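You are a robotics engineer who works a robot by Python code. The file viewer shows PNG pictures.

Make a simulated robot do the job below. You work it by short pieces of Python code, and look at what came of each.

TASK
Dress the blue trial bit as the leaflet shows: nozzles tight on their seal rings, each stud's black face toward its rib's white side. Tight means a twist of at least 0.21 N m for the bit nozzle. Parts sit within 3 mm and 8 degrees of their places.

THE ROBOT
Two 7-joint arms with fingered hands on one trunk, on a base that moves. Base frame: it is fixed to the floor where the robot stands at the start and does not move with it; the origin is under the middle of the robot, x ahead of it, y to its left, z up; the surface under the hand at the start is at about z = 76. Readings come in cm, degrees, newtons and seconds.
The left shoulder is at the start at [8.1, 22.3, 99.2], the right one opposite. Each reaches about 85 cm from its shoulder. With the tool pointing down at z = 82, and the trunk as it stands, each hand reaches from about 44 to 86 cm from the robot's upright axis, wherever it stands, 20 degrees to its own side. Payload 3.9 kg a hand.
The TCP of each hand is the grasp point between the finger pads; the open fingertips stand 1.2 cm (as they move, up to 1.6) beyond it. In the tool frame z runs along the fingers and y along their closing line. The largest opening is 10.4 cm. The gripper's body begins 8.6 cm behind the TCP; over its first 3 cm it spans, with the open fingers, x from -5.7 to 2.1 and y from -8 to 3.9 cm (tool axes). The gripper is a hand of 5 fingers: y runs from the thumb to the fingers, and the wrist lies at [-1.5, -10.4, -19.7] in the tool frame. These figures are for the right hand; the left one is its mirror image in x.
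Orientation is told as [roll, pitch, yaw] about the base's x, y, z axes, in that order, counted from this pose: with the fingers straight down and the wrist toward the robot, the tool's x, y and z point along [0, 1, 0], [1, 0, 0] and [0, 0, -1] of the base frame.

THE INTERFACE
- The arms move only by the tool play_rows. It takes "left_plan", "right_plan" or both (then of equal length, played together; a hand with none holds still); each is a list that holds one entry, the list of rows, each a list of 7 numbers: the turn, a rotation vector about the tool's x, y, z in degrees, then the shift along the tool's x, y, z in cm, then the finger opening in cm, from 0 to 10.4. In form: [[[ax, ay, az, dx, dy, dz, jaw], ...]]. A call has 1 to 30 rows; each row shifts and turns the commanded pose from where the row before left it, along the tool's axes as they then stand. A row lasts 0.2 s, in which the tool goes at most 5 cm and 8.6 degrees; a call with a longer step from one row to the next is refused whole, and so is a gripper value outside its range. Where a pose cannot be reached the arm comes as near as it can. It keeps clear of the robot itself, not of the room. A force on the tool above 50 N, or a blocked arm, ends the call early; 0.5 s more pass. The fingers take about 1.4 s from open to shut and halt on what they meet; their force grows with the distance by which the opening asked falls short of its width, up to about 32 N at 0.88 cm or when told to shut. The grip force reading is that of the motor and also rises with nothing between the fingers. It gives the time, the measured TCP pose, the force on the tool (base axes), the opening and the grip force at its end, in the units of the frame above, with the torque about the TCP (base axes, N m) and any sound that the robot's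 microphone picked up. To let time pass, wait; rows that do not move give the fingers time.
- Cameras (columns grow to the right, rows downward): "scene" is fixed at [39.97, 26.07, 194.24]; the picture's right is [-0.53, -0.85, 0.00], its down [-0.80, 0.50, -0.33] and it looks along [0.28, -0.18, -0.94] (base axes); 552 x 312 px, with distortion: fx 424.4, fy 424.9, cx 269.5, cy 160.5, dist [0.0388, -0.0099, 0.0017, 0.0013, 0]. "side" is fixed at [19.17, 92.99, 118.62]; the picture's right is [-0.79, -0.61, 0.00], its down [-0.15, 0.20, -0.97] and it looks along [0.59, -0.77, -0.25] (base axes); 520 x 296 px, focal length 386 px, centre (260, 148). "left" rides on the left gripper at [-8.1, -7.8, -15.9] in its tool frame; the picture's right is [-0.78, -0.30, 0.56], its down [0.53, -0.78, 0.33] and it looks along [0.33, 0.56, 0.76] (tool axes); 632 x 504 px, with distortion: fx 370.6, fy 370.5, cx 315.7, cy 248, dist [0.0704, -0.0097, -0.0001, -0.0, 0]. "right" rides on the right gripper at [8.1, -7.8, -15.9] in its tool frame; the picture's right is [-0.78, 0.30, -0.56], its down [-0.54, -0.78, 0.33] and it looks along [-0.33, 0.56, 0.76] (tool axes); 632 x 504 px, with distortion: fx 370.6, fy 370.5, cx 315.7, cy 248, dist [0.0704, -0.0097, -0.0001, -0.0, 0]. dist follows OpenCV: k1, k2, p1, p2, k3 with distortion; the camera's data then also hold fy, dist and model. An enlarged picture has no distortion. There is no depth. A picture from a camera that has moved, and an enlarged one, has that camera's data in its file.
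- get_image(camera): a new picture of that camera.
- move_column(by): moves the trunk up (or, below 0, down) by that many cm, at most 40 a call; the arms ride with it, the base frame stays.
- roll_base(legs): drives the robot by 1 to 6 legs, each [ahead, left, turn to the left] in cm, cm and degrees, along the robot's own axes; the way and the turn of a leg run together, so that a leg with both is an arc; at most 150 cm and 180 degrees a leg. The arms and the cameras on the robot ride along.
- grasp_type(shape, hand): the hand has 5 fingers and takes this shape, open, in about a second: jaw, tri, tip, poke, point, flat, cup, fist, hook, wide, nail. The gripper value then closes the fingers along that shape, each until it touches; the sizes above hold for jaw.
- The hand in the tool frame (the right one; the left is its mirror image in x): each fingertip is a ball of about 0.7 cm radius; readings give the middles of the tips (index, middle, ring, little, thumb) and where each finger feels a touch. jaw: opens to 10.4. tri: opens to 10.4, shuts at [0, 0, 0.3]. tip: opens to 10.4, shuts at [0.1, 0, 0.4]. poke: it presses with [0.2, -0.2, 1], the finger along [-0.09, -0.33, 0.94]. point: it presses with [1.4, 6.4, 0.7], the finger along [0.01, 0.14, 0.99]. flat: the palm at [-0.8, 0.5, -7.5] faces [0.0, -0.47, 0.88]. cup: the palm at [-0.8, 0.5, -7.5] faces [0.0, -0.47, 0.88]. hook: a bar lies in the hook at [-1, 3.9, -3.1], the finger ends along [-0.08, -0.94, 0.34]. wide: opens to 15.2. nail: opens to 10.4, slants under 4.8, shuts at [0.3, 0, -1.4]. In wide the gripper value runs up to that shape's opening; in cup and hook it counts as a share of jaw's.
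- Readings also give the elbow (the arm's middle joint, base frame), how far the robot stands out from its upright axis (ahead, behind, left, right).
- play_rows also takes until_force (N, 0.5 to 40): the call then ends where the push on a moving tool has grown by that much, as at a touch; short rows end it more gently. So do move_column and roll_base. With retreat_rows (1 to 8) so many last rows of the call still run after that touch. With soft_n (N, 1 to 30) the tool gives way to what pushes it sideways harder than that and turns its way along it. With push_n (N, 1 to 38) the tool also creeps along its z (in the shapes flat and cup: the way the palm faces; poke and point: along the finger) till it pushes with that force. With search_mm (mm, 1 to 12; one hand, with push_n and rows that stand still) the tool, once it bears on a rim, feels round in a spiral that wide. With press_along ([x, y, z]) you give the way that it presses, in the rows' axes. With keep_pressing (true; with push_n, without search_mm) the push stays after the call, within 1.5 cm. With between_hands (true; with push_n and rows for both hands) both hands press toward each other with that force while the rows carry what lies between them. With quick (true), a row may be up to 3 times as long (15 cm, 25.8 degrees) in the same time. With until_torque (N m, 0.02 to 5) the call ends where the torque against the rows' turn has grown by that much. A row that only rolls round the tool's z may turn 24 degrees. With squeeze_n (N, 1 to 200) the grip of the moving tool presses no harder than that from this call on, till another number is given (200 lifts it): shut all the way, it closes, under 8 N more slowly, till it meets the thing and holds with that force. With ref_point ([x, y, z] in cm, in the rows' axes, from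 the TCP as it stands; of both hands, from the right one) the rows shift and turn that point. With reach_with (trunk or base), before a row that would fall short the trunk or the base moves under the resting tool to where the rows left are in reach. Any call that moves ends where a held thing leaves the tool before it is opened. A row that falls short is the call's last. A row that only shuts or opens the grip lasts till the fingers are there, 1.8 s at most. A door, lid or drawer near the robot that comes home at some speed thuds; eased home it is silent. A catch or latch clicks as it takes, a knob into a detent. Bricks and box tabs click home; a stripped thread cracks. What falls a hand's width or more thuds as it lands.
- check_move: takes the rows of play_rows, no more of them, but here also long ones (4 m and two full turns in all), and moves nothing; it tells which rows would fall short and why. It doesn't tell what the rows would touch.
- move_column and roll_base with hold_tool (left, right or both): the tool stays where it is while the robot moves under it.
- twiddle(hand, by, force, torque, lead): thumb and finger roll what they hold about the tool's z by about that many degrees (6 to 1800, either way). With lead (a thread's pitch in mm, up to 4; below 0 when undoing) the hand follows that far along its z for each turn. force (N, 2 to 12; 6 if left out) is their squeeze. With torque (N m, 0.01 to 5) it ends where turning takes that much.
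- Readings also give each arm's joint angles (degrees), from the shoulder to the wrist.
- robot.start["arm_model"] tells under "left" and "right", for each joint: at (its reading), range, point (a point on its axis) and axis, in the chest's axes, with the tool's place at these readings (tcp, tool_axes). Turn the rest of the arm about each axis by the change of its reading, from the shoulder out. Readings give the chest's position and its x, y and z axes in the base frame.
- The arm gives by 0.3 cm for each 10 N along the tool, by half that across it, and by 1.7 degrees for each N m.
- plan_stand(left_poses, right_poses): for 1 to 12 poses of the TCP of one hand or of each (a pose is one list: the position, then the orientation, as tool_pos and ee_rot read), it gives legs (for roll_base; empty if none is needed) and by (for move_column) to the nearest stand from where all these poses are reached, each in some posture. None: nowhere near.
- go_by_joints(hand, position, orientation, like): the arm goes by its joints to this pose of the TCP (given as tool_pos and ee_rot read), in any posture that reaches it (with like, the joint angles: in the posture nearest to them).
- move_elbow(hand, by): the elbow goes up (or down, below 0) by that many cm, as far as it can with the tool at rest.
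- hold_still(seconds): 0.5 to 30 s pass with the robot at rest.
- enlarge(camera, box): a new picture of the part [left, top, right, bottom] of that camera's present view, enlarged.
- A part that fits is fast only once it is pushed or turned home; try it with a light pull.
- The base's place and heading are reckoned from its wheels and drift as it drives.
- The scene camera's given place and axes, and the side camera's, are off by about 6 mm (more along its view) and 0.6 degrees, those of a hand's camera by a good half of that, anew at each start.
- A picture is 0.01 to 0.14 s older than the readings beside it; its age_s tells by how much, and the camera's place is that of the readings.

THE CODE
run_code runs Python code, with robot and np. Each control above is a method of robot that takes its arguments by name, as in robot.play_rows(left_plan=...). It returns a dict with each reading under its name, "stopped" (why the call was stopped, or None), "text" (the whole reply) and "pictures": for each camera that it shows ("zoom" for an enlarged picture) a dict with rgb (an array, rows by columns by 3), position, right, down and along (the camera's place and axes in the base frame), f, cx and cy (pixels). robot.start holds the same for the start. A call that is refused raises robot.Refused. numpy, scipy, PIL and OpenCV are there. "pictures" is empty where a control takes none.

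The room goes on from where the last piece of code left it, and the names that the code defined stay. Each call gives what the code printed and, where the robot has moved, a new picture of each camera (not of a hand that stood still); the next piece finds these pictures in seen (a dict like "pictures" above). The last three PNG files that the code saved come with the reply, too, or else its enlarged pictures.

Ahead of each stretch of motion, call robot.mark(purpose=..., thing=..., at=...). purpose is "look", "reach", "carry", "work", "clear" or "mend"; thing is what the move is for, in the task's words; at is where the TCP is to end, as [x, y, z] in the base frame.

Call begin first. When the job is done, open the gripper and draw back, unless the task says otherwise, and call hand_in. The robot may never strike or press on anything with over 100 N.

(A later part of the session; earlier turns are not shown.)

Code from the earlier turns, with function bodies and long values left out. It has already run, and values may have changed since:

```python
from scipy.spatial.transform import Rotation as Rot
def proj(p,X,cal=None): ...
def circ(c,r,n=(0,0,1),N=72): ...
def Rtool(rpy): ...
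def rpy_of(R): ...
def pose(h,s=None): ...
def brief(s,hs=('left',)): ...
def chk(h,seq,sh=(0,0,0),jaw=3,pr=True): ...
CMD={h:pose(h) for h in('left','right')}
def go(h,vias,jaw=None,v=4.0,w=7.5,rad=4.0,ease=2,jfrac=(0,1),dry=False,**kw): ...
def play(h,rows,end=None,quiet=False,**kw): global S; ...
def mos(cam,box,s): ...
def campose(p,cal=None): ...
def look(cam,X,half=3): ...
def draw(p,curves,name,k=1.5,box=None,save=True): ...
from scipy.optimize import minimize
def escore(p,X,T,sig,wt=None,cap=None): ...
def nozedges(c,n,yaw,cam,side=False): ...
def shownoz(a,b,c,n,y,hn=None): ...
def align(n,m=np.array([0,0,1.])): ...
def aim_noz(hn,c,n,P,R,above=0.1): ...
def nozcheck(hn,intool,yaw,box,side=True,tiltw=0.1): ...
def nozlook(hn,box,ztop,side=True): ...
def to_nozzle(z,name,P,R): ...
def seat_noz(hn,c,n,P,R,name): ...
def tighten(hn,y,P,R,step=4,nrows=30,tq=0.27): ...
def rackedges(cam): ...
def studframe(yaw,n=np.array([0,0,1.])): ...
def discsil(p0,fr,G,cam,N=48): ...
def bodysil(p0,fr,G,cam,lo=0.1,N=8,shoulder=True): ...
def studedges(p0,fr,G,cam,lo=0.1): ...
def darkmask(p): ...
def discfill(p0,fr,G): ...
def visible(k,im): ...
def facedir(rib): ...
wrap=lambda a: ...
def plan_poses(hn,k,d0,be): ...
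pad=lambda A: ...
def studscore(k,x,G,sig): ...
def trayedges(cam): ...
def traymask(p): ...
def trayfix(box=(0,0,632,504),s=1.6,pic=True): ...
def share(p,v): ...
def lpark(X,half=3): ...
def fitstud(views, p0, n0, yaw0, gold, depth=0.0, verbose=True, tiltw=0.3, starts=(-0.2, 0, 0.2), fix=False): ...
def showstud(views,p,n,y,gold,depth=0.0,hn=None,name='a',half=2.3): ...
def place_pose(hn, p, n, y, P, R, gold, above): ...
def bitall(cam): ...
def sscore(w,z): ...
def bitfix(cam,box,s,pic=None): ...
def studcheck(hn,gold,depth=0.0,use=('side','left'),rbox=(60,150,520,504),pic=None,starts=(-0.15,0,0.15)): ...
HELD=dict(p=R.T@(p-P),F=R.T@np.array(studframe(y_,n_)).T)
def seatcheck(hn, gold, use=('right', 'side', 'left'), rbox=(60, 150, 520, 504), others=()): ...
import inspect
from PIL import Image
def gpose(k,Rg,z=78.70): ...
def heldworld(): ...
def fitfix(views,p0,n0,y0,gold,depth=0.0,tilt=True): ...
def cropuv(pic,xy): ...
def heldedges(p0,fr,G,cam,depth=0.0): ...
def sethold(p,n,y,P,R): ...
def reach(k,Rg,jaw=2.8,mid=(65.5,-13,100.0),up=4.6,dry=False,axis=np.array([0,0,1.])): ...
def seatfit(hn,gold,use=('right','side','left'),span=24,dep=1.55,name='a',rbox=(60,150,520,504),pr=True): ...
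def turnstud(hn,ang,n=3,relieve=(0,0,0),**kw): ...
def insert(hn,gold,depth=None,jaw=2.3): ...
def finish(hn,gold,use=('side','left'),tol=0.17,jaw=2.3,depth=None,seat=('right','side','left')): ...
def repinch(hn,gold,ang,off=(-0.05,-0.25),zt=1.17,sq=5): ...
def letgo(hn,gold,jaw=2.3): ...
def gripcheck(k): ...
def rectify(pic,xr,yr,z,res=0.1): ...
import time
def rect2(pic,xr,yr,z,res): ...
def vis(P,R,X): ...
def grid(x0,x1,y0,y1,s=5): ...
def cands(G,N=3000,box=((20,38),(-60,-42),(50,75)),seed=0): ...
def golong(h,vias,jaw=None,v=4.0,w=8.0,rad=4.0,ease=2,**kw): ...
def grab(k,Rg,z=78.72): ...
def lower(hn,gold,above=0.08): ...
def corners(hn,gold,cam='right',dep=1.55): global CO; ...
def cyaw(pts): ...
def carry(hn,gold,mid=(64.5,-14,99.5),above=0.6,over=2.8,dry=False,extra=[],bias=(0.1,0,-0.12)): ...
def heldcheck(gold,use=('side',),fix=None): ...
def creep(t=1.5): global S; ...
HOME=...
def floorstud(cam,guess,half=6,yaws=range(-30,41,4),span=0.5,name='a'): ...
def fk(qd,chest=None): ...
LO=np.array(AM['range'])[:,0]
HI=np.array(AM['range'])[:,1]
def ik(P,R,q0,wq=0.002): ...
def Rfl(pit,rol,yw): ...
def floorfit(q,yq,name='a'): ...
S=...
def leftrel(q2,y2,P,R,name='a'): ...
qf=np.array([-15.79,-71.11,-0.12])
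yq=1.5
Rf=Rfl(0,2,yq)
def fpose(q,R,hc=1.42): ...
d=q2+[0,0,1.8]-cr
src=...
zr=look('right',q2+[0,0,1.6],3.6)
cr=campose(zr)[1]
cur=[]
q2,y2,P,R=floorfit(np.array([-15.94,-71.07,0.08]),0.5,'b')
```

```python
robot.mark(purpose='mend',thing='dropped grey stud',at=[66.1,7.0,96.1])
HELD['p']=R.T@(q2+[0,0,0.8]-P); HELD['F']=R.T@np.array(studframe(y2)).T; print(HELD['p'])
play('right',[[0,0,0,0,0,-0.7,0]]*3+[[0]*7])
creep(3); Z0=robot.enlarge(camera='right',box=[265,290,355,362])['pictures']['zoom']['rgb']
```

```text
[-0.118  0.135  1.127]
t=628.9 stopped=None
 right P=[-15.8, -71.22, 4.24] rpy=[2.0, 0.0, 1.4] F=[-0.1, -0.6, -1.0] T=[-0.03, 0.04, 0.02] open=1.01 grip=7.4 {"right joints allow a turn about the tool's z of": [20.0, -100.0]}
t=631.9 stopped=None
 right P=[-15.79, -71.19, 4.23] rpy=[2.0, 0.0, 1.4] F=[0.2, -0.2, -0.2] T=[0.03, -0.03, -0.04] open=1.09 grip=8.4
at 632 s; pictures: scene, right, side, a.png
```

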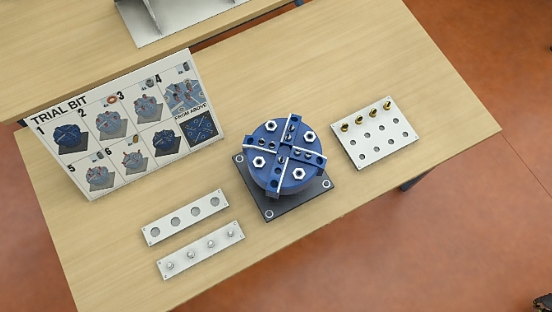

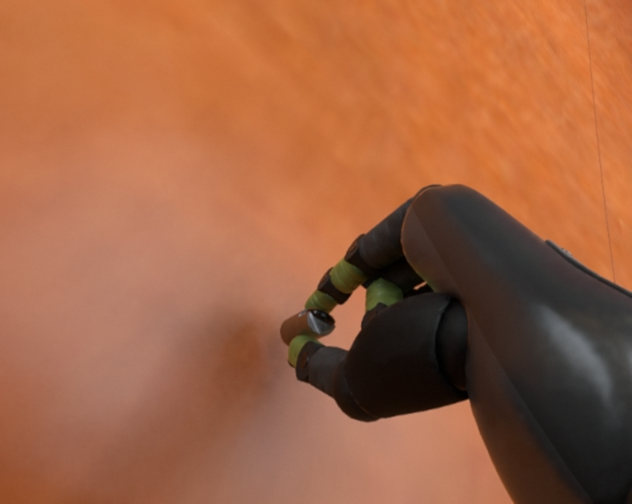

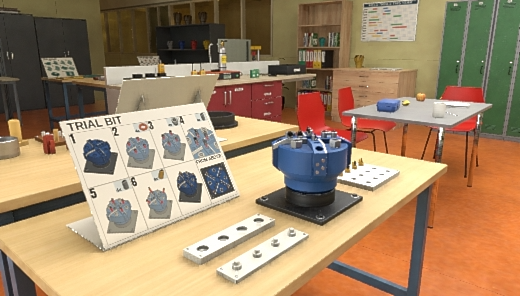

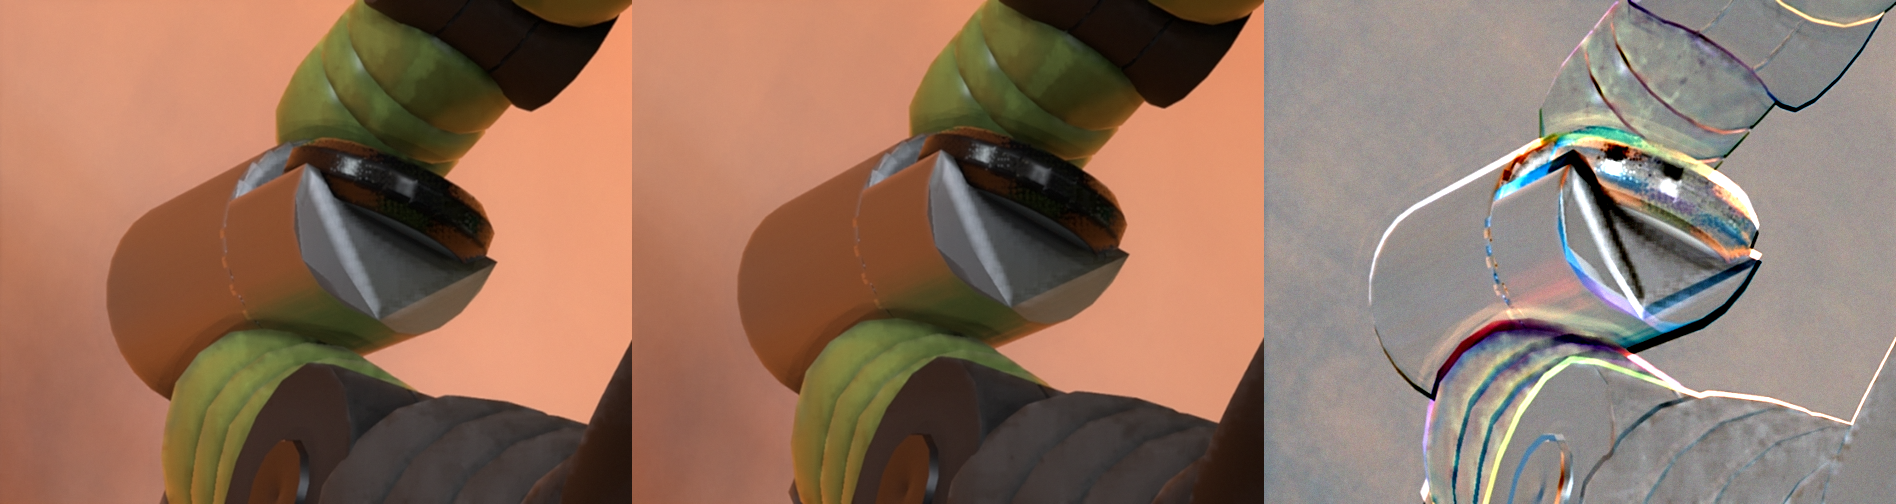

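```python
CMD['right']=pose('right'); P,R=CMD['right']
go('right',[(P+[0.5,-1,8],R),((-4,-76,38),-15)],rad=5,dry=True)
```

```text
12 rows; every row is in reach
at 632 s; pictures: scene, side
```

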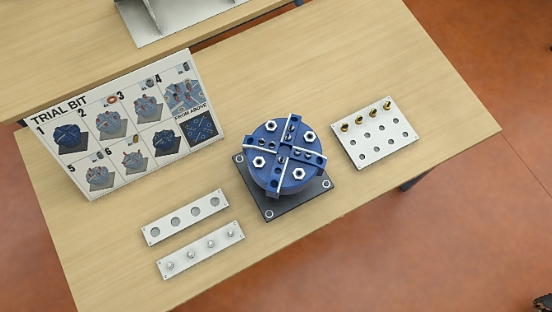

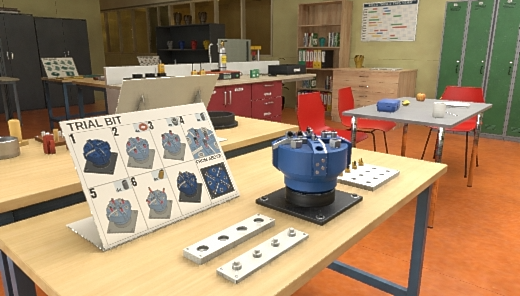

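```python
def cmpgrip():
    b=robot.enlarge(camera='right',box=[265,290,355,362])['pictures']['zoom']['rgb']; Image.fromarray(np.hstack([Z0,b])).save('a.png')
go('right',[(P+[0.5,-1,8],R),((-4,-76,38),-15)],rad=5,ease=3)
if not S['stopped']:
    S=robot.move_column(by=30.8); brief(S,('right','left')); print(S['trunk travel left (down, up)'],S['chest position'],S['right_joint angles'],HOME)
    CMD['right']=pose('right'); cmpgrip()
    for yw in(-90,-125):
        go('right',[((-1,-72,86),-45),((0,-62,104),yw)],rad=8,dry=True)
```

```text
t=634.9 stopped=None
 right P=[-4.06, -75.86, 37.91] rpy=[-0.2, 0.3, -14.7] F=[-0.2, -0.1, -2.1] T=[0.01, 0.03, 0.0] open=1.06 grip=8.3 {"right joints allow a turn about the tool's z of": [40.0, -60.0]}
  err [-0.06  0.14 -0.09] [-0.116  0.341  0.301]
t=639.2 stopped=None
 right P=[-4.0, -75.91, 68.74] rpy=[0.2, -0.2, -14.8] F=[-0.5, -0.1, -1.5] T=[0.0, -0.01, -0.01] open=0.98 grip=7.6
 left P=[-4.05, -7.28, 118.35] rpy=[0.3, 0.2, -69.7] F=[0.0, -0.4, -0.9] T=[0.02, 0.04, 0.0] open=3.74 grip=0.1 
[-30.7, 8.4] [-45.84, -42.86, 119.31] [-8.7, 14.8, 5.8, 104.2, 6.0, -58.9, 16.3] {'base': [24.34, 5.12, 0.1], 'left': (array([ 64.37,  40.25, 118.04]), array([[ 0.944,  0.329,  0.001],
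       [ 0.329, -0.944,  0.004],
       [ 0.002, -0.003, -1.   ]])), 'travel': [-30.9, 8.3], 'chest': [22.44, 5.29, 119.35]}
13 rows; every row is in reach
18 rows; every row is in reach
at 639 s; pictures: scene, right, left, side, a.png
```

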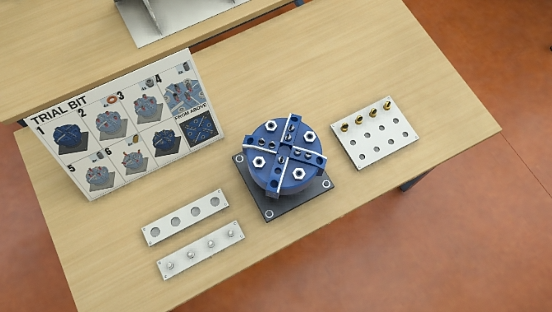

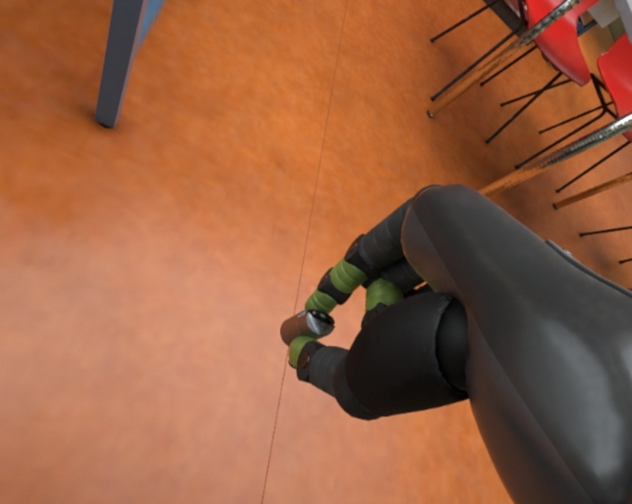

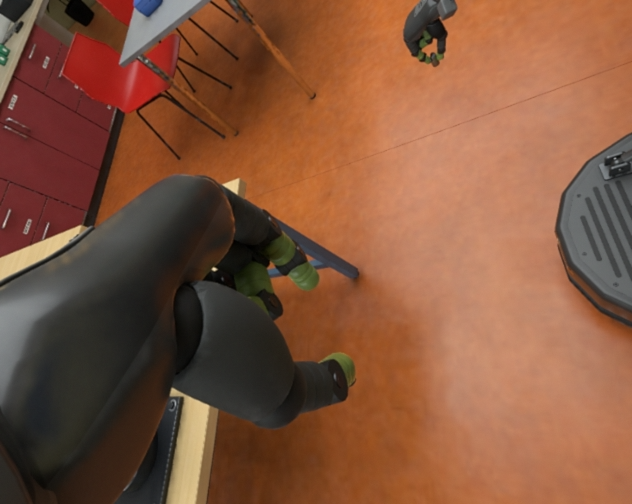

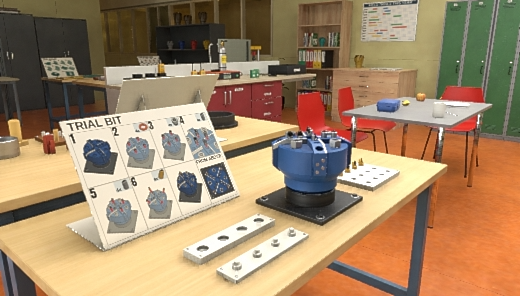

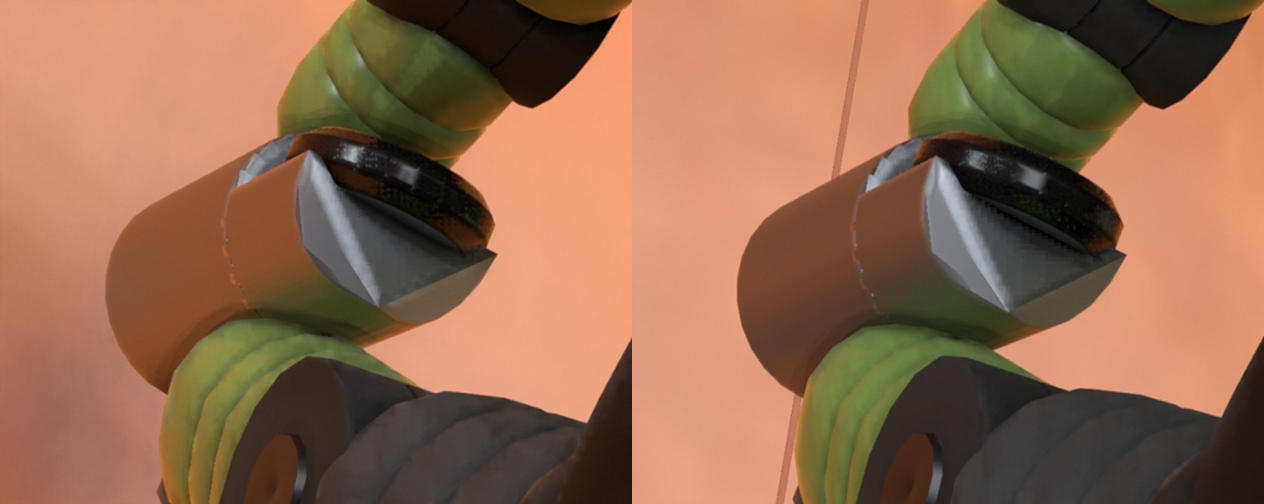

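```python
def here(Pw,yaw):  # a pose at the table, as seen from the present stand
    bx,by_,bh=S['robot x, y, heading']; a=np.radians(bh-0.1); d=np.array(Pw[:2])-HOME['base'][:2]
    return np.r_[np.array([bx,by_])+np.array([[np.cos(a),-np.sin(a)],[np.sin(a),np.cos(a)]])@d,Pw[2]],yaw+bh-0.1
for yw in(-140,-130):
    o=chk('right',[((-1,-72,86),-45),((0,-62,104),-100),here((66,0,103),yw),here((66.1,7,100),yw),here((66.1,7,96),yw),here((66.1,7,101),yw),here((68,-14,100),-70),here((71.4,-25,88),-5),here((71.4,-25,78.7),-5)],pr=False); print(o['text'].split('\n')[0][:300])
```

```text
right hand would fall short: row 3, 4, 5, 6, 7 (row 3: joint 3, 7 at its end (1 is at the shoulder); short by 4.0 cm and 11.0 degrees; another posture of the arm reaches the last pose; with reach_with the robot looks for a place from which the rows are in reach)
right hand would fall short: row 3, 4, 5, 6 (row 3: joint 3, 7 at its end (1 is at the shoulder); short by 0.8 cm and 2.0 degrees; another posture of the arm reaches the last pose; with reach_with the robot looks for a place from which the rows are in reach)
at 639 s; pictures: scene, side
```

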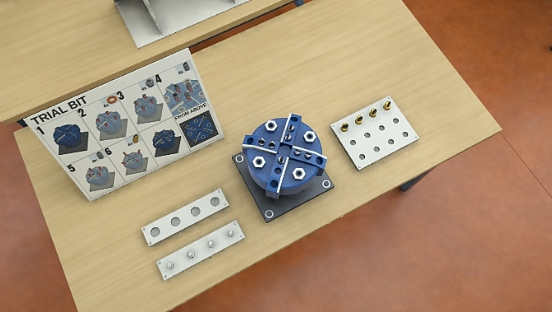

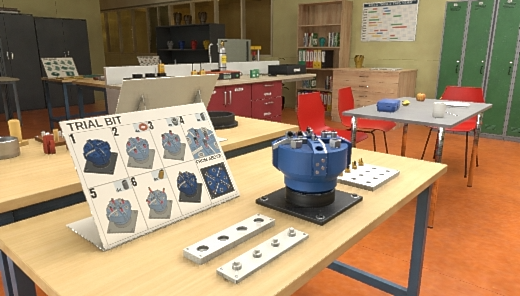

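```python
Pt,yt=here((64,-8,104),-135); q1,e1,e2=ik(Pt,Rtool([0,0,yt]),[99,-1,-113,57,-72,112,2]); print(Pt,yt,q1.round(0),e1,e2)
q0=np.array(S['right_joint angles'])
for t in np.linspace(0,1,9):
    P_,R_,pts=fk(q0+(q1-q0)*t); print(round(t,2),P_.round(0),'tilt',round(np.degrees(np.arccos(-R_[2,2]))),'elbow',pts[3].round(0))
for Pw,yw in(((64,-14,104),-110),((64,-20,104),-90)):
    Pt2,yt2=here(Pw,yw); q2_,e1,e2=ik(Pt2,Rtool([0,0,yt2]),[99,20,-113,70,-72,100,-20]); print(q2_.round(0),e1,[round(np.degrees(np.arccos(-fk(q0+(q2_-q0)*t)[1][2,2]))) for t in np.linspace(0,1,9)])
```

```text
[ -3.654 -55.227 104.   ] -133.79999999999998 [ 111.   18. -110.   88.  -58.  113.   21.] 0.000607860576959258 0.0020028442603460548
0.0 [ -4. -76.  69.] tilt 0 elbow [-45. -74.  88.]
0.12 [ 11. -66.  82.] tilt 32 elbow [-37. -73.  88.]
0.25 [ 18. -52.  99.] tilt 62 elbow [-29. -73.  90.]
0.38 [ 13. -39. 113.] tilt 88 elbow [-22. -73.  94.]
0.5 [  3. -28. 118.] tilt 100 elbow [-16. -72. 100.]
0.62 [ -8. -24. 114.] tilt 92 elbow [-12. -72. 106.]
0.75 [-12. -29. 105.] tilt 68 elbow [-10. -72. 114.]
0.88 [ -9. -40. 100.] tilt 35 elbow [-10. -73. 122.]
code195:4: RuntimeWarning: invalid value encountered in arccos
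  P_,R_,pts=fk(q0+(q1-q0)*t); print(round(t,2),P_.round(0),'tilt',round(np.degrees(np.arccos(-R_[2,2]))),'elbow',pts[3].round(0))
Traceback (most recent call last):
  File "code195", line 4, in <module>
    P_,R_,pts=fk(q0+(q1-q0)*t); print(round(t,2),P_.round(0),'tilt',round(np.degrees(np.arccos(-R_[2,2]))),'elbow',pts[3].round(0))
                                                                    ~~~~~^^^^^^^^^^^^^^^^^^^^^^^^^^^^^^^^^
ValueError: cannot convert float NaN to integer
at 639 s; pictures: none, as the robot has not moved
```

```python
rng=np.random.default_rng(1); P0,R0_=pose('right'); tail=[here((64,-8,104),-135),here((66.1,7,100),-140),here((66.1,7,96),-140),here((66.1,7,101),-140),here((68,-14,100),-70),here((71.4,-25,88),-5),here((71.4,-25,78.7),-5)]
found=[]; t0=time.time(); tried=0
while time.time()-t0<100 and len(found)<12:
    W1=np.array([rng.uniform(-30,0),rng.uniform(-90,-70),rng.uniform(48,72)]); y1=rng.uniform(-90,-10); pit=rng.uniform(-35,0); rol=rng.uniform(-20,20)
    R1=Rot.from_euler('xy',[rol,pit],degrees=True).as_matrix()@Rtool([0,0,y1])
    x,e1,e2=ik(W1,R1,q0,0.01)
    if e1>0.1 or x[5]<-12: continue
    W2=np.array([rng.uniform(-15,0),rng.uniform(-80,-65),rng.uniform(65,88)]); y2=rng.uniform(-135,-85); tried+=1
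    try: o=chk('right',[(W1,R1),(W2,y2)]+tail,pr=False)
    except Exception as e: continue
    if o['text'].startswith('every'):
        L=np.linalg.norm(W1-P0)+np.linalg.norm(W2-W1)+np.linalg.norm(tail[0][0]-W2); found.append((L+0.3*np.hypot(rol,pit),W1,R1,W2,y2))
found.sort(key=lambda t:t[0]); print(tried,len(found))
for f_ in found[:5]: print(round(f_[0]),f_[1].round(0),rpy_of(f_[2]).round(0),f_[3].round(0),round(f_[4]))
```

```text
82 0
at 639 s; pictures: scene, side
```

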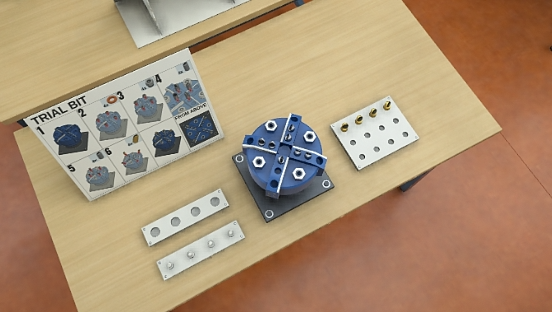

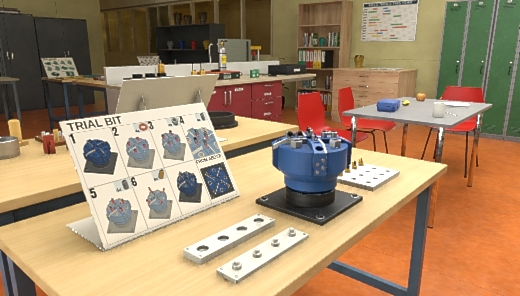

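```python
def tilt(R): return np.degrees(np.arccos(np.clip(-R[2,2],-1,1)))
def swing(qa,qb):
    Fs=[fk(qa+(qb-qa)*t) for t in np.linspace(0,1,9)]; Ps=np.array([f[0] for f in Fs]); d=Ps[-1]-Ps[0]; d/=np.linalg.norm(d)
    dev=np.linalg.norm((Ps-Ps[0])-np.outer((Ps-Ps[0])@d,d),axis=1).max(); return max(tilt(f[1]) for f in Fs),dev,np.linalg.norm(np.diff(Ps,axis=0),axis=1).sum()
out=[]
for i in range(250):
    Pa=np.array([rng.uniform(-14,6),rng.uniform(-85,-62),rng.uniform(66,84)]); ya=rng.uniform(-135,-70)
    qa,e1,e2=ik(Pa,Rtool([0,0,ya]),[rng.uniform(50,100),rng.uniform(0,30),rng.uniform(-100,-40),70,-60,40,0],0.004)
    if e1>0.05 or qa[5]<25 or abs(qa[6])>70 or abs(qa[4])>110: continue
    t1,d1,l1=swing(q0,qa); t2,d2,l2=swing(qa,q1); out.append((max(t1,t2)+0.5*(l1+l2),t1,d1,l1,t2,d2,l2,Pa,ya,qa))
out.sort(key=lambda t:t[0])
for o in out[:6]: print(np.round(o[:7]),o[7].round(0),round(o[8]),o[9].round(0))
```

```text
[149.  75.  32. 106.   6.   6.  42.] [  5. -68.  67.] -126 [  67.   10. -117.   34.  -94.   87.  -21.]
[149.  76.  22. 103.   7.   7.  42.] [  5. -63.  67.] -127 [  63.    5. -103.   31. -105.   93.  -18.]
[150.  72.  23. 117.   4.   3.  39.] [  1. -62.  67.] -132 [  73.    7. -132.   47.  -77.   82.   -5.]
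[151.  77.  37.  96.  11.   9.  52.] [  6. -82.  66.] -122 [  64.   21. -112.   31. -102.   80.  -35.]
[151.  74.  22. 117.   3.   3.  37.] [  1. -64.  69.] -131 [  75.   11. -128.   52.  -80.   85.   -4.]
[152.  75.  22. 116.   3.   4.  38.] [ -0. -68.  69.] -135 [  75.   18. -127.   59.  -82.   83.   -1.]
at 639 s; pictures: none, as the robot has not moved
```

```python
for W1,rp in(((-20,-74,42),[0,0,-10]),((-12,-75,48),[0,-20,-10]),((-6,-76,56),[0,-35,-10]),((0,-76,64),[0,-50,-10]),((2,-76,70),[0,-60,-12])):
    R1=Rtool(rp); x,e1,e2=ik(np.array(W1,float),R1,q0,0.01); print(W1,rp,x.round(0),round(e1,2))
    for W2,y2 in(((W1[0]-2,-78,W1[2]+3),-90),((W1[0]+2,-72,W1[2]+10),-110),((W1[0]-6,-80,W1[2]),-70)):
        o=chk('right',[(W1,R1),(W2,y2),((-4,-68,82),-125)]+tail,pr=False); print('    ',W2,y2,o['text'].split('\n')[0][:130])
```

```text
(-20, -74, 42) [0, 0, -10] [-11.   9.   1.  48.   2.   0.  12.] 0.05
     (-22, -78, 45) -90 right hand would fall short: row 3, 4, 5, 6, 7, 8 (row 3: joint 6, 7 at its end (1 is at the shoulder); short by 10.5 cm and 9.0 d
     (-18, -72, 52) -110 right hand would fall short: row 3, 4, 5, 6, 7, 8 (row 3: the arm would meet the robot's body; short by 13.2 cm and 6.0 degrees; a
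     (-26, -80, 42) -70 right hand would fall short: row 3, 4, 5, 6, 7, 8 (row 3: joint 6, 7 at its end (1 is at the shoulder); short by 9.5 cm and 12.0 d
(-12, -75, 48) [0, -20, -10] [-11.   6.   7.  52.   2.  15.   8.] 0.04
     (-14, -78, 51) -90 right hand would fall short: row 3, 4, 5, 6, 7, 8 (row 3: joint 6, 7 at its end (1 is at the shoulder); short by 8.1 cm and 8.0 de
     (-10, -72, 58) -110 right hand would fall short: row 3, 4, 5, 6, 7, 8 (row 3: joint 6, 7 at its end (1 is at the shoulder); short by 9.6 cm and 6.0 de
     (-18, -80, 48) -70 right hand would fall short: row 3, 4, 5, 6, 7, 8 (row 3: joint 6, 7 at its end (1 is at the shoulder); short by 7.0 cm and 10.0 d
(-6, -76, 56) [0, -35, -10] [-12.   6.   9.  62.   2.  22.   6.] 0.03
     (-8, -78, 59) -90 right hand would fall short: row 3, 4, 5, 6, 7, 8 (row 3: joint 6, 7 at its end (1 is at the shoulder); short by 6.1 cm and 9.0 de
     (-4, -72, 66) -110 right hand would fall short: row 3, 4, 5, 6, 7, 8 (row 3: joint 6, 7 at its end (1 is at the shoulder); short by 6.7 cm and 6.0 de
     (-12, -80, 56) -70 right hand would fall short: row 3, 4, 5, 6, 7, 8 (row 3: joint 6, 7 at its end (1 is at the shoulder); short by 5.4 cm and 10.0 d
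(0, -76, 64) [0, -50, -10] [-9.  5. 10. 66.  2. 29.  4.] 0.03
     (-2, -78, 67) -90 right hand would fall short: row 3, 4, 5, 6, 7, 8 (row 3: joint 6, 7 at its end (1 is at the shoulder); short by 4.3 cm and 8.0 de
     (2, -72, 74) -110 right hand would fall short: row 3, 4, 5, 6, 7, 8 (row 3: joint 6, 7 at its end (1 is at the shoulder); short by 4.3 cm and 6.0 de
     (-6, -80, 64) -70 right hand would fall short: row 3, 4, 5, 6, 7, 8 (row 3: joint 6, 7 at its end (1 is at the shoulder); short by 4.1 cm and 10.0 d
(2, -76, 70) [0, -60, -12] [-8.  2. 13. 72.  3. 34.  2.] 0.03
     (0, -78, 73) -90 right hand would fall short: row 3, 4, 5, 6, 7, 8 (row 3: joint 6, 7 at its end (1 is at the shoulder); short by 3.3 cm and 8.0 de
     (4, -72, 80) -110 right hand would fall short: row 3, 4, 5, 6, 7, 8, 9 (row 3: the arm would meet the robot's body; short by 7.0 cm and 12.0 degrees
     (-4, -80, 70) -70 right hand would fall short: row 3, 4, 5, 6, 7, 8 (row 3: joint 6, 7 at its end (1 is at the shoulder); short by 3.2 cm and 11.0 d
at 639 s; pictures: scene, side
```

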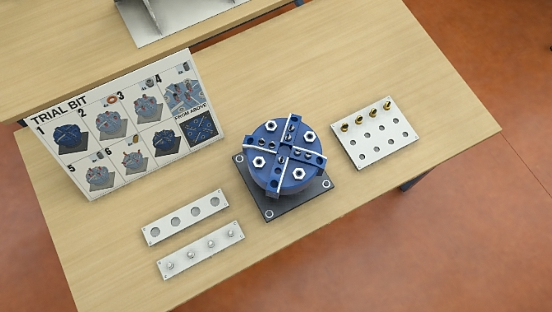

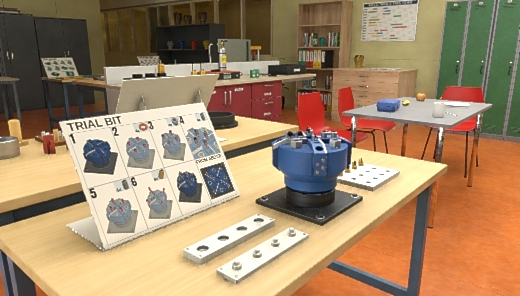

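```python
try:
    S=robot.go_by_joints(hand='right',position=[float(a) for a in Pt],orientation=[0,0,float(yt)],like=[float(a) for a in q1]); brief(S,('right',)); print(S['right_joint angles']); CMD['right']=pose('right'); cmpgrip()
    chk('right',tail[1:])
except robot.Refused as e: print('refused',e)
```

```text
refused it found no way there; nothing moved
at 639 s; pictures: scene, side
```

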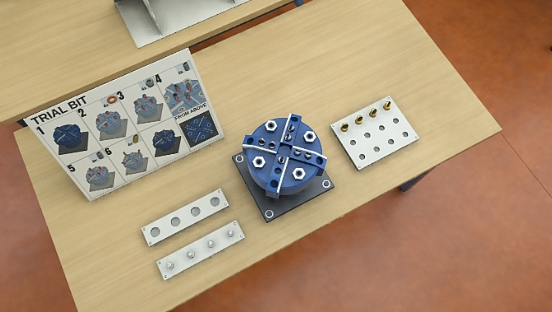

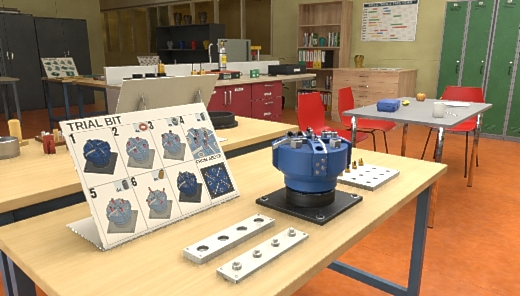

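```python
def legcost(qa,qb):
    Fs=[fk(qa+(qb-qa)*t) for t in np.linspace(0,1,7)]; Ps=np.array([f[0] for f in Fs]); d=Ps[-1]-Ps[0]; L=np.linalg.norm(d)+1e-6; d=d/L
    s=np.clip((Ps-Ps[0])@d,0,L); dev=np.linalg.norm(Ps-Ps[0]-np.outer(s,d),axis=1).max(); sink=min(Ps[0,2],Ps[-1,2])-Ps[:,2].min()
    near=max(0,-18-min(min(f[0][0],f[2][5][0]) for f in Fs)); inn=max(0,max(f[2][3][1] for f in Fs)+68)
    return max(tilt(f[1]) for f in Fs),dev,sink,np.linalg.norm(np.diff(Ps,axis=0),axis=1).sum(),near+inn
def tot(x):
    c=0
    for a,b in((q0,x),(x,q1)):
        t,dv,sk,L,nr=legcost(a,b); c+=0.6*t+0.5*L+4*max(0,dv-13)+6*max(0,sk-2)+4*nr
    return c+2*np.maximum(0,LO+8-x).sum()+2*np.maximum(0,x-HI+8).sum()
best=[]
for x0 in((q0+q1)/2,[20,30,-40,50,-20,10,0],[40,50,-80,70,-30,0,-10],[50,10,-60,30,-40,30,0]):
    r=minimize(tot,np.array(x0,float),method='Powell',options=dict(maxfev=1200,xtol=0.5,ftol=1e-3)); best.append((r.fun,r.x))
    P_,R_,_=fk(r.x); print(round(r.fun),r.x.round(0),P_.round(0),rpy_of(R_).round(0),np.round(legcost(q0,r.x)),np.round(legcost(r.x,q1)))
```

```text
78 [  9.  82. -52.  87. -25.  26. 116.] [-10. -85.  75.] [24. -0. 15.] [30. 12.  0. 32.  0.] [29. 13.  0. 53.  0.]
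83 [ 17.  63. -46.  49. -43.  59. 101.] [-11. -92.  67.] [23.  1. 33.] [33. 13.  1. 38.  0.] [23. 12.  0. 61.  0.]
79 [ 38.  73. -76.  94. -13.   2. 110.] [  2. -76.  77.] [ 23. -13.   7.] [31. 13.  0. 34.  0.] [32. 13.  0. 47.  0.]
87 [ 37.  35. -77.  37. -20.  49.  53.] [  1. -67.  59.] [ -1. -19.  67.] [31. 13.  0. 38.  0.] [35. 13.  0. 56.  0.]
at 639 s; pictures: none, as the robot has not moved
```

```python
qa=min(best,key=lambda t:t[0])[1]; Pa,Ra,_=fk(qa); U,_,Vt=np.linalg.svd(Ra); Ra=U@Vt
try:
    S=robot.go_by_joints(hand='right',position=[float(a) for a in Pa],orientation=[float(a) for a in rpy_of(Ra)],like=[float(a) for a in qa]); brief(S,('right',)); print(S['right_joint angles'])
    if not S['stopped']:
        S=robot.go_by_joints(hand='right',position=[float(a) for a in Pt],orientation=[0,0,float(yt)],like=[float(a) for a in q1]); brief(S,('right',)); print(S['right_joint angles'])
except robot.Refused as e: print('refused',e)
CMD['right']=pose('right'); cmpgrip(); o=chk('right',tail[1:])
```

```text
refused it found no way there; nothing moved
   right hand would fall short: row 1, 2, 3, 4 (row 1: joint 6, 7 at its end (1 is at the shoulder); short by 18.5 cm and 48.0 degrees; another posture of the arm reaches the last pose; with reach_with t
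at 639 s; pictures: scene, side, a.png
```

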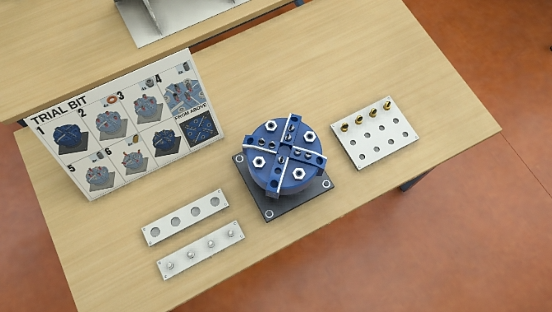

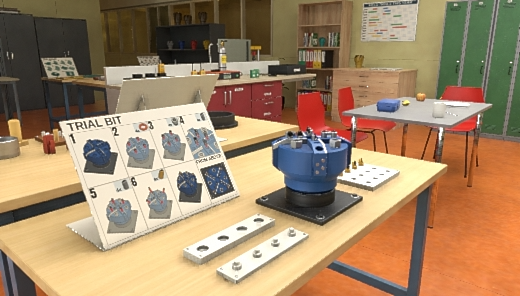

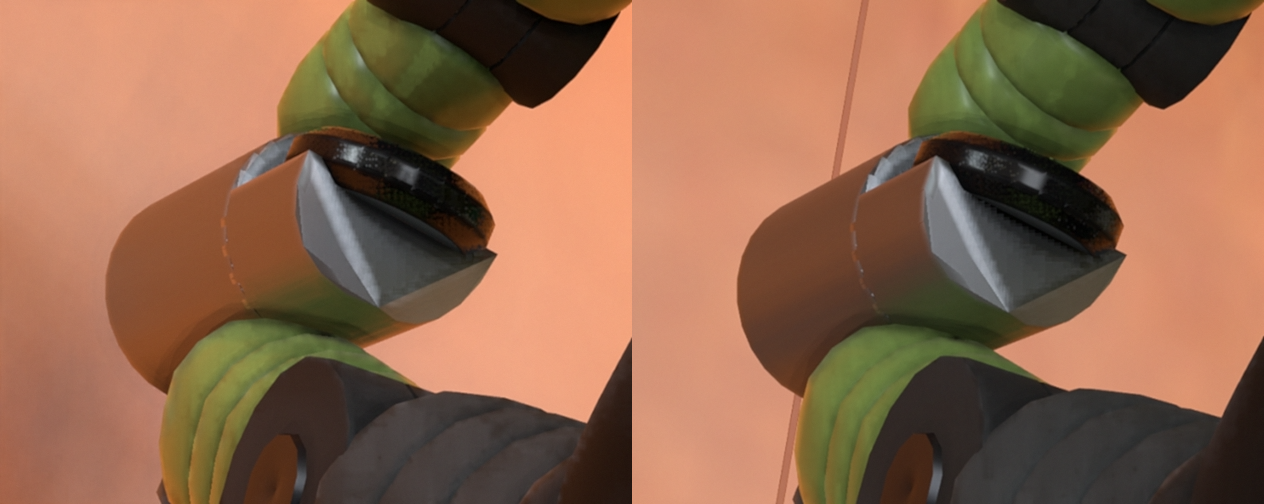

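```python
def orth(R): U,_,Vt=np.linalg.svd(R); return U@Vt
def jpath(qs,n=5):
    out=[]
    for a,b in zip(qs[:-1],qs[1:]):
        for t in np.arange(1,n+1)/n: P_,R_,_=fk(a+(b-a)*t); out.append((P_,orth(R_)))
    return out
for f_,x in best:
    try: o=chk('right',jpath([q0,x,q1])+tail[1:4],pr=False); print(x.round(0),o['text'].split('\n')[0][:200])
    except Exception as e: print(e)
for yw in(-125,-120,-115):
    o=chk('right',[((-1,-72,86),-45),((0,-62,104),-100),here((66,0,103),yw),here((66.1,7,100),yw),here((66.1,7,96),yw)],pr=False); print(yw,o['text'].split('\n')[0][:200])
print(o['text'])
```

```text
[  9.  82. -52.  87. -25.  26. 116.] every row is in reach
[ 17.  63. -46.  49. -43.  59. 101.] every row is in reach
[ 38.  73. -76.  94. -13.   2. 110.] every row is in reach
[ 37.  35. -77.  37. -20.  49.  53.] every row is in reach
-125 right hand would fall short: row 4, 5 (row 4: the arm would meet the robot's body; short by 3.4 cm and 0.0 degrees; another posture of the arm reaches the last pose; with reach_with the robot looks fo
-120 right hand would fall short: row 4, 5 (row 4: the arm would meet the robot's body; short by 1.2 cm and 0.0 degrees; another posture of the arm reaches the last pose; with reach_with the robot looks fo
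-115 every row is in reach
every row is in reach
right fingertips at the last pose, as now bent (base frame): [[-2.2, -41.2, 95.5], [-2.5, -39.6, 101.8], [-3.9, -38.7, 102.5], [-4.9, -38.0, 102.9], [-1.3, -38.9, 95.5]]
at 639 s; pictures: scene, side
```

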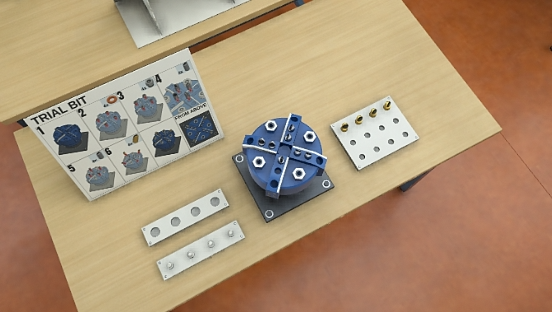

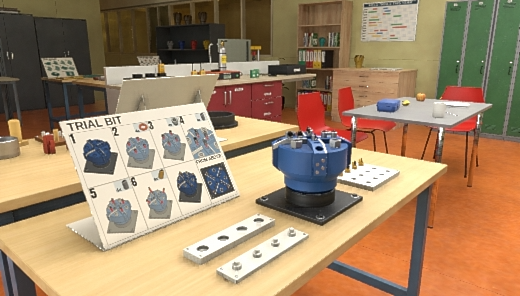

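```python
vias=jpath([q0,qa,q1]); vias[-1]=(Pt,Rtool([0,0,yt]))
ok=golong('right',vias,rad=4,v=3.5,w=8.0,ease=3); print(ok,S['right_joint angles']); cmpgrip(); o=chk('right',tail[1:])
```

```text
t=644.3 stopped=None
 right P=[-6.83, -62.7, 81.08] rpy=[8.6, -27.7, 82.8] F=[-0.1, -0.4, -1.0] T=[0.01, 0.02, -0.01] open=1.09 grip=7.4 {"right joints allow a turn about the tool's z of": [250.0, -360.0]}
t=649.4 stopped=None
 right P=[-3.55, -55.16, 103.84] rpy=[-0.1, -0.4, -133.8] F=[0.0, -1.0, -1.8] T=[-0.03, 0.0, 0.01] open=1.09 grip=7.6 {"right joints allow a turn about the tool's z of": [160.0, -190.0]}
  err [ 0.104  0.067 -0.16 ] [-0.219  0.349 -0.   ]
True [115.0, 16.7, -115.1, 88.7, -54.3, 109.3, 19.0]
   every row is in reach
at 649 s; pictures: scene, right, side, a.png
```

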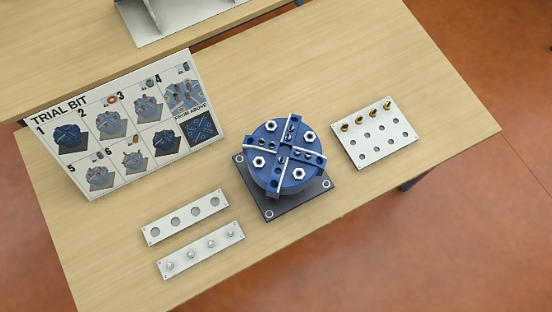

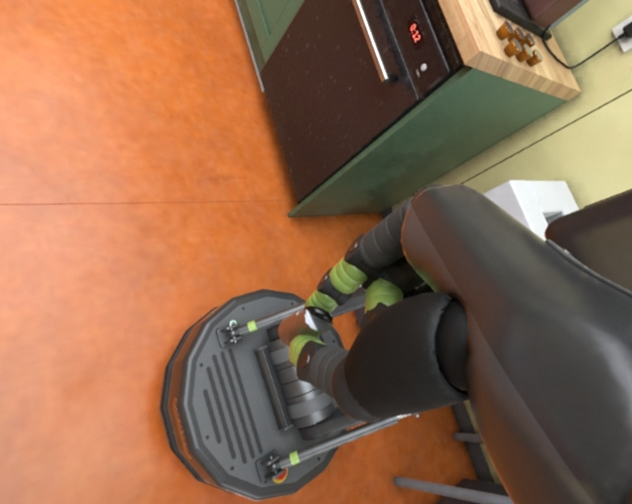

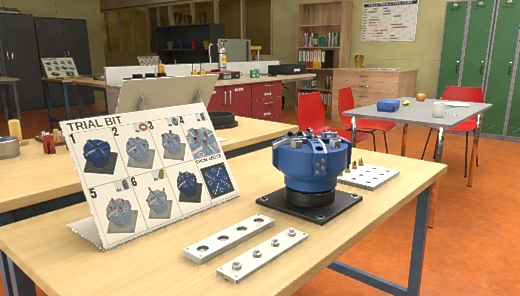

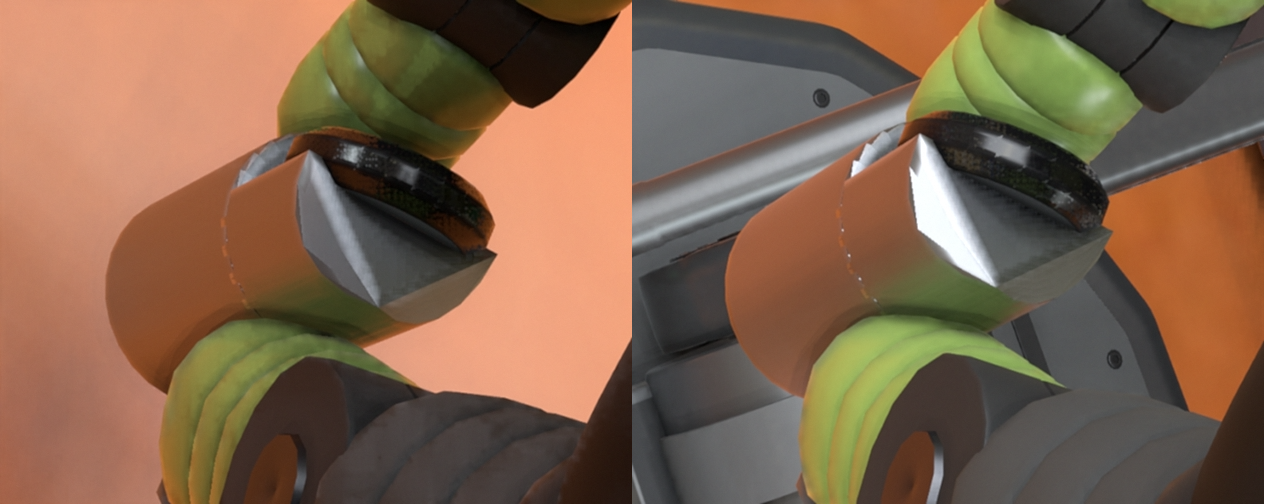

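```python
robot.mark(purpose='carry',thing='grey stud',at=[66.1,7.0,96.1])
S=robot.roll_base(legs=[[68.0,47.2,-1.2]]); brief(S,('right','left')); print(S['robot x, y, heading'],S['right_joint angles']); CMD['right']=pose('right'); cmpgrip()
print(robot.get_image(camera='scene')['pictures']['scene']['position'])
```

```text
t=654.2 stopped=None
 right P=[61.82, -7.36, 103.84] rpy=[-0.1, -0.5, -133.5] F=[-0.4, 0.0, -0.4] T=[-0.01, 0.0, 0.04] open=1.09 grip=8.0
 left P=[60.87, 40.39, 118.19] rpy=[0.1, 0.1, -69.3] F=[0.8, -0.1, 0.4] T=[0.02, -0.01, -0.03] open=3.74 grip=0.0 
[21.66, 4.11, 1.5] [114.9, 16.6, -115.1, 88.6, -54.3, 109.4, 19.0]
[ 39.97  26.07 194.24]
at 654 s; pictures: scene, right, left, side, a.png
```

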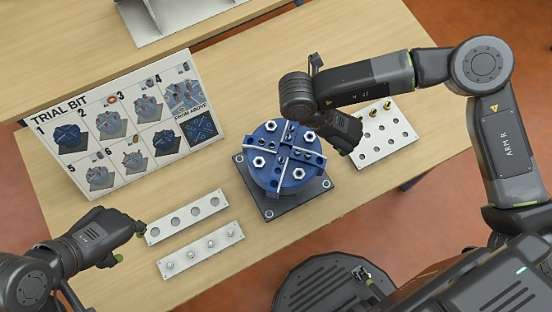

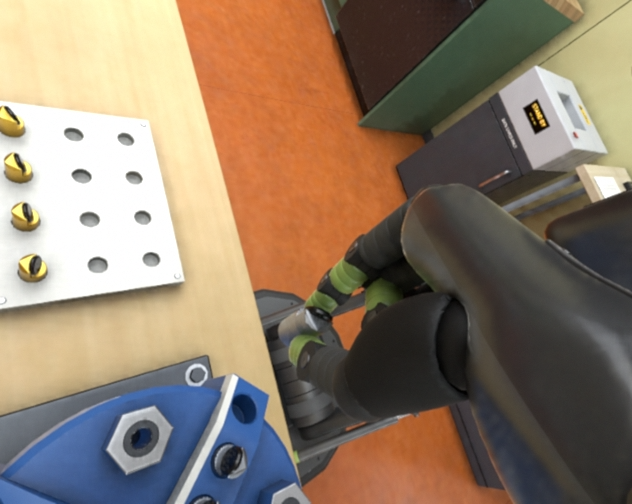

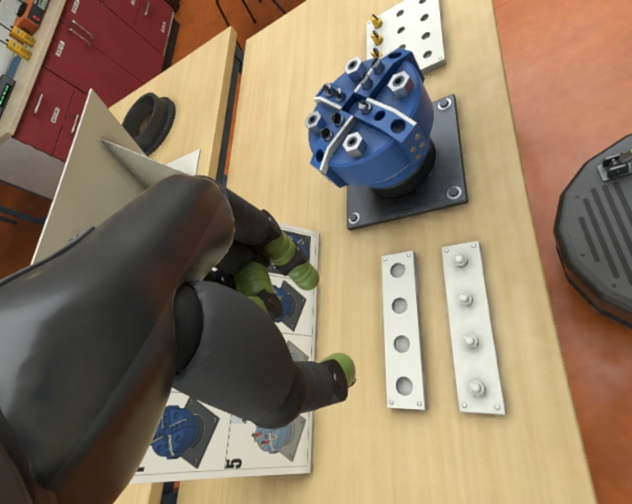

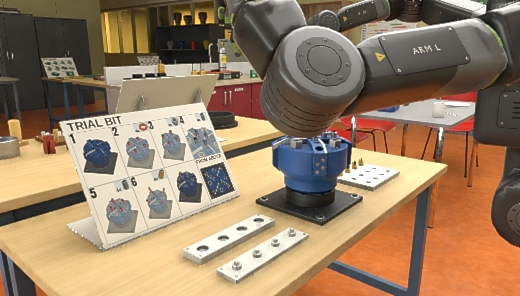

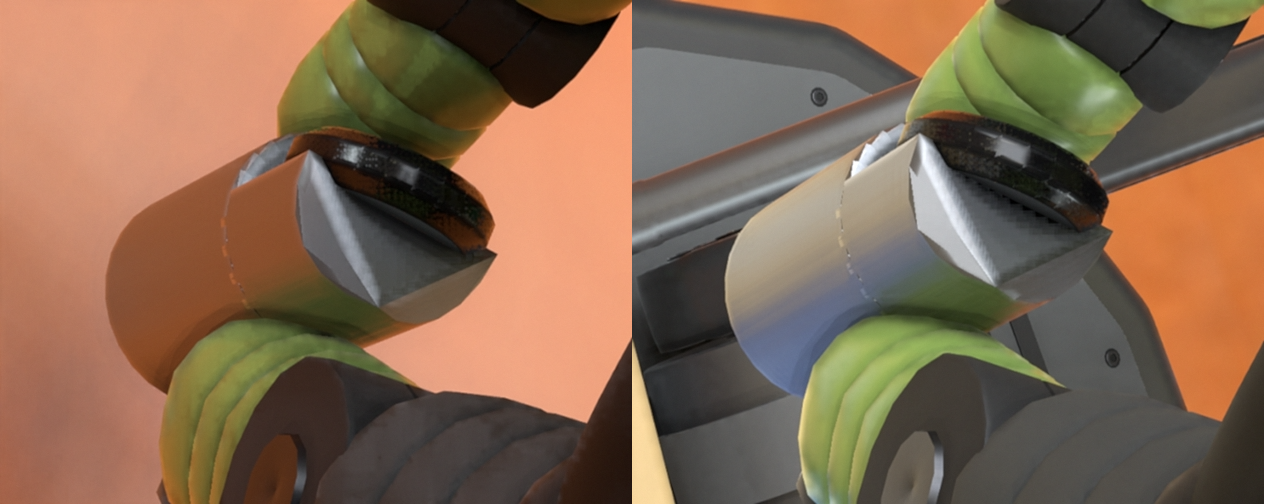

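```python
vr=mos('right',(0,60,330,504),2); vl=mos('left',(290,0,480,240),3.5)
Xt,Tt,Wt=trayedges(campose(vr)[1]); Xb,Tb,Wb,_=bitall(campose(vr)[1]); Xl,Tl,Wl,_=bitall(campose(vl)[1])
def inimg(p,X): uv=proj(p,X); H,W_=p['rgb'].shape[:2]; return ((uv[:,0]>0)&(uv[:,0]<W_)&(uv[:,1]>0)&(uv[:,1]<H))*1.0
CB=np.array([68,-8,0.])
def setd(x):   # reading frame -> my frame: turn x[2] about CB, then shift
    for p in(vr,vl): p['pivot']=CB; p['dv']=np.r_[0,0,np.radians(x[2]),x[0],x[1],0]
def sc(x,sig):
    setd(x); return escore(vr,Xt,Tt,sig,Wt*inimg(vr,Xt))+escore(vr,Xb,Tb,sig,Wb*inimg(vr,Xb))+escore(vl,Xl,Tl,sig,Wl)
cand=sorted(((sc([a,b_,th],4.0),a,b_,th) for a in np.arange(-4,4.1,0.25) for b_ in np.arange(-4,4.1,0.25) for th in(-2,-1,0,1,2)),reverse=True); print(np.round(cand[:4],2))
x=np.array(cand[0][1:],float)
for sig in(2.5,1.3): x=minimize(lambda x:-sc(x,sig),x,method='Nelder-Mead',options=dict(initial_simplex=x+np.vstack([np.zeros(3),np.diag([.1,.1,.3])]),xatol=0.005,fatol=0.1)).x
print(x); setd(x); DR=x.copy()
draw(vr,[(Xt[Wt>0],(255,0,0)),(Xb[Wb>0],(255,0,0))],'a',1); draw(vl,[(Xl[Wl>0],(255,0,0))],'b',1); print(S['left_elbow'],S['left_joint angles'])
```

```text
[[7589.93    1.      0.75    0.  ]
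 [7519.67    1.      0.5     0.  ]
 [7419.34    0.75    0.5     0.  ]
 [7416.08    0.75    0.75    0.  ]]
[ 0.896  0.607 -0.282]
[39.55, 54.3, 114.67] [70.9, 57.8, -19.7, 91.8, 105.3, -113.4, -31.9]
at 654 s; pictures: a.png, b.png
```

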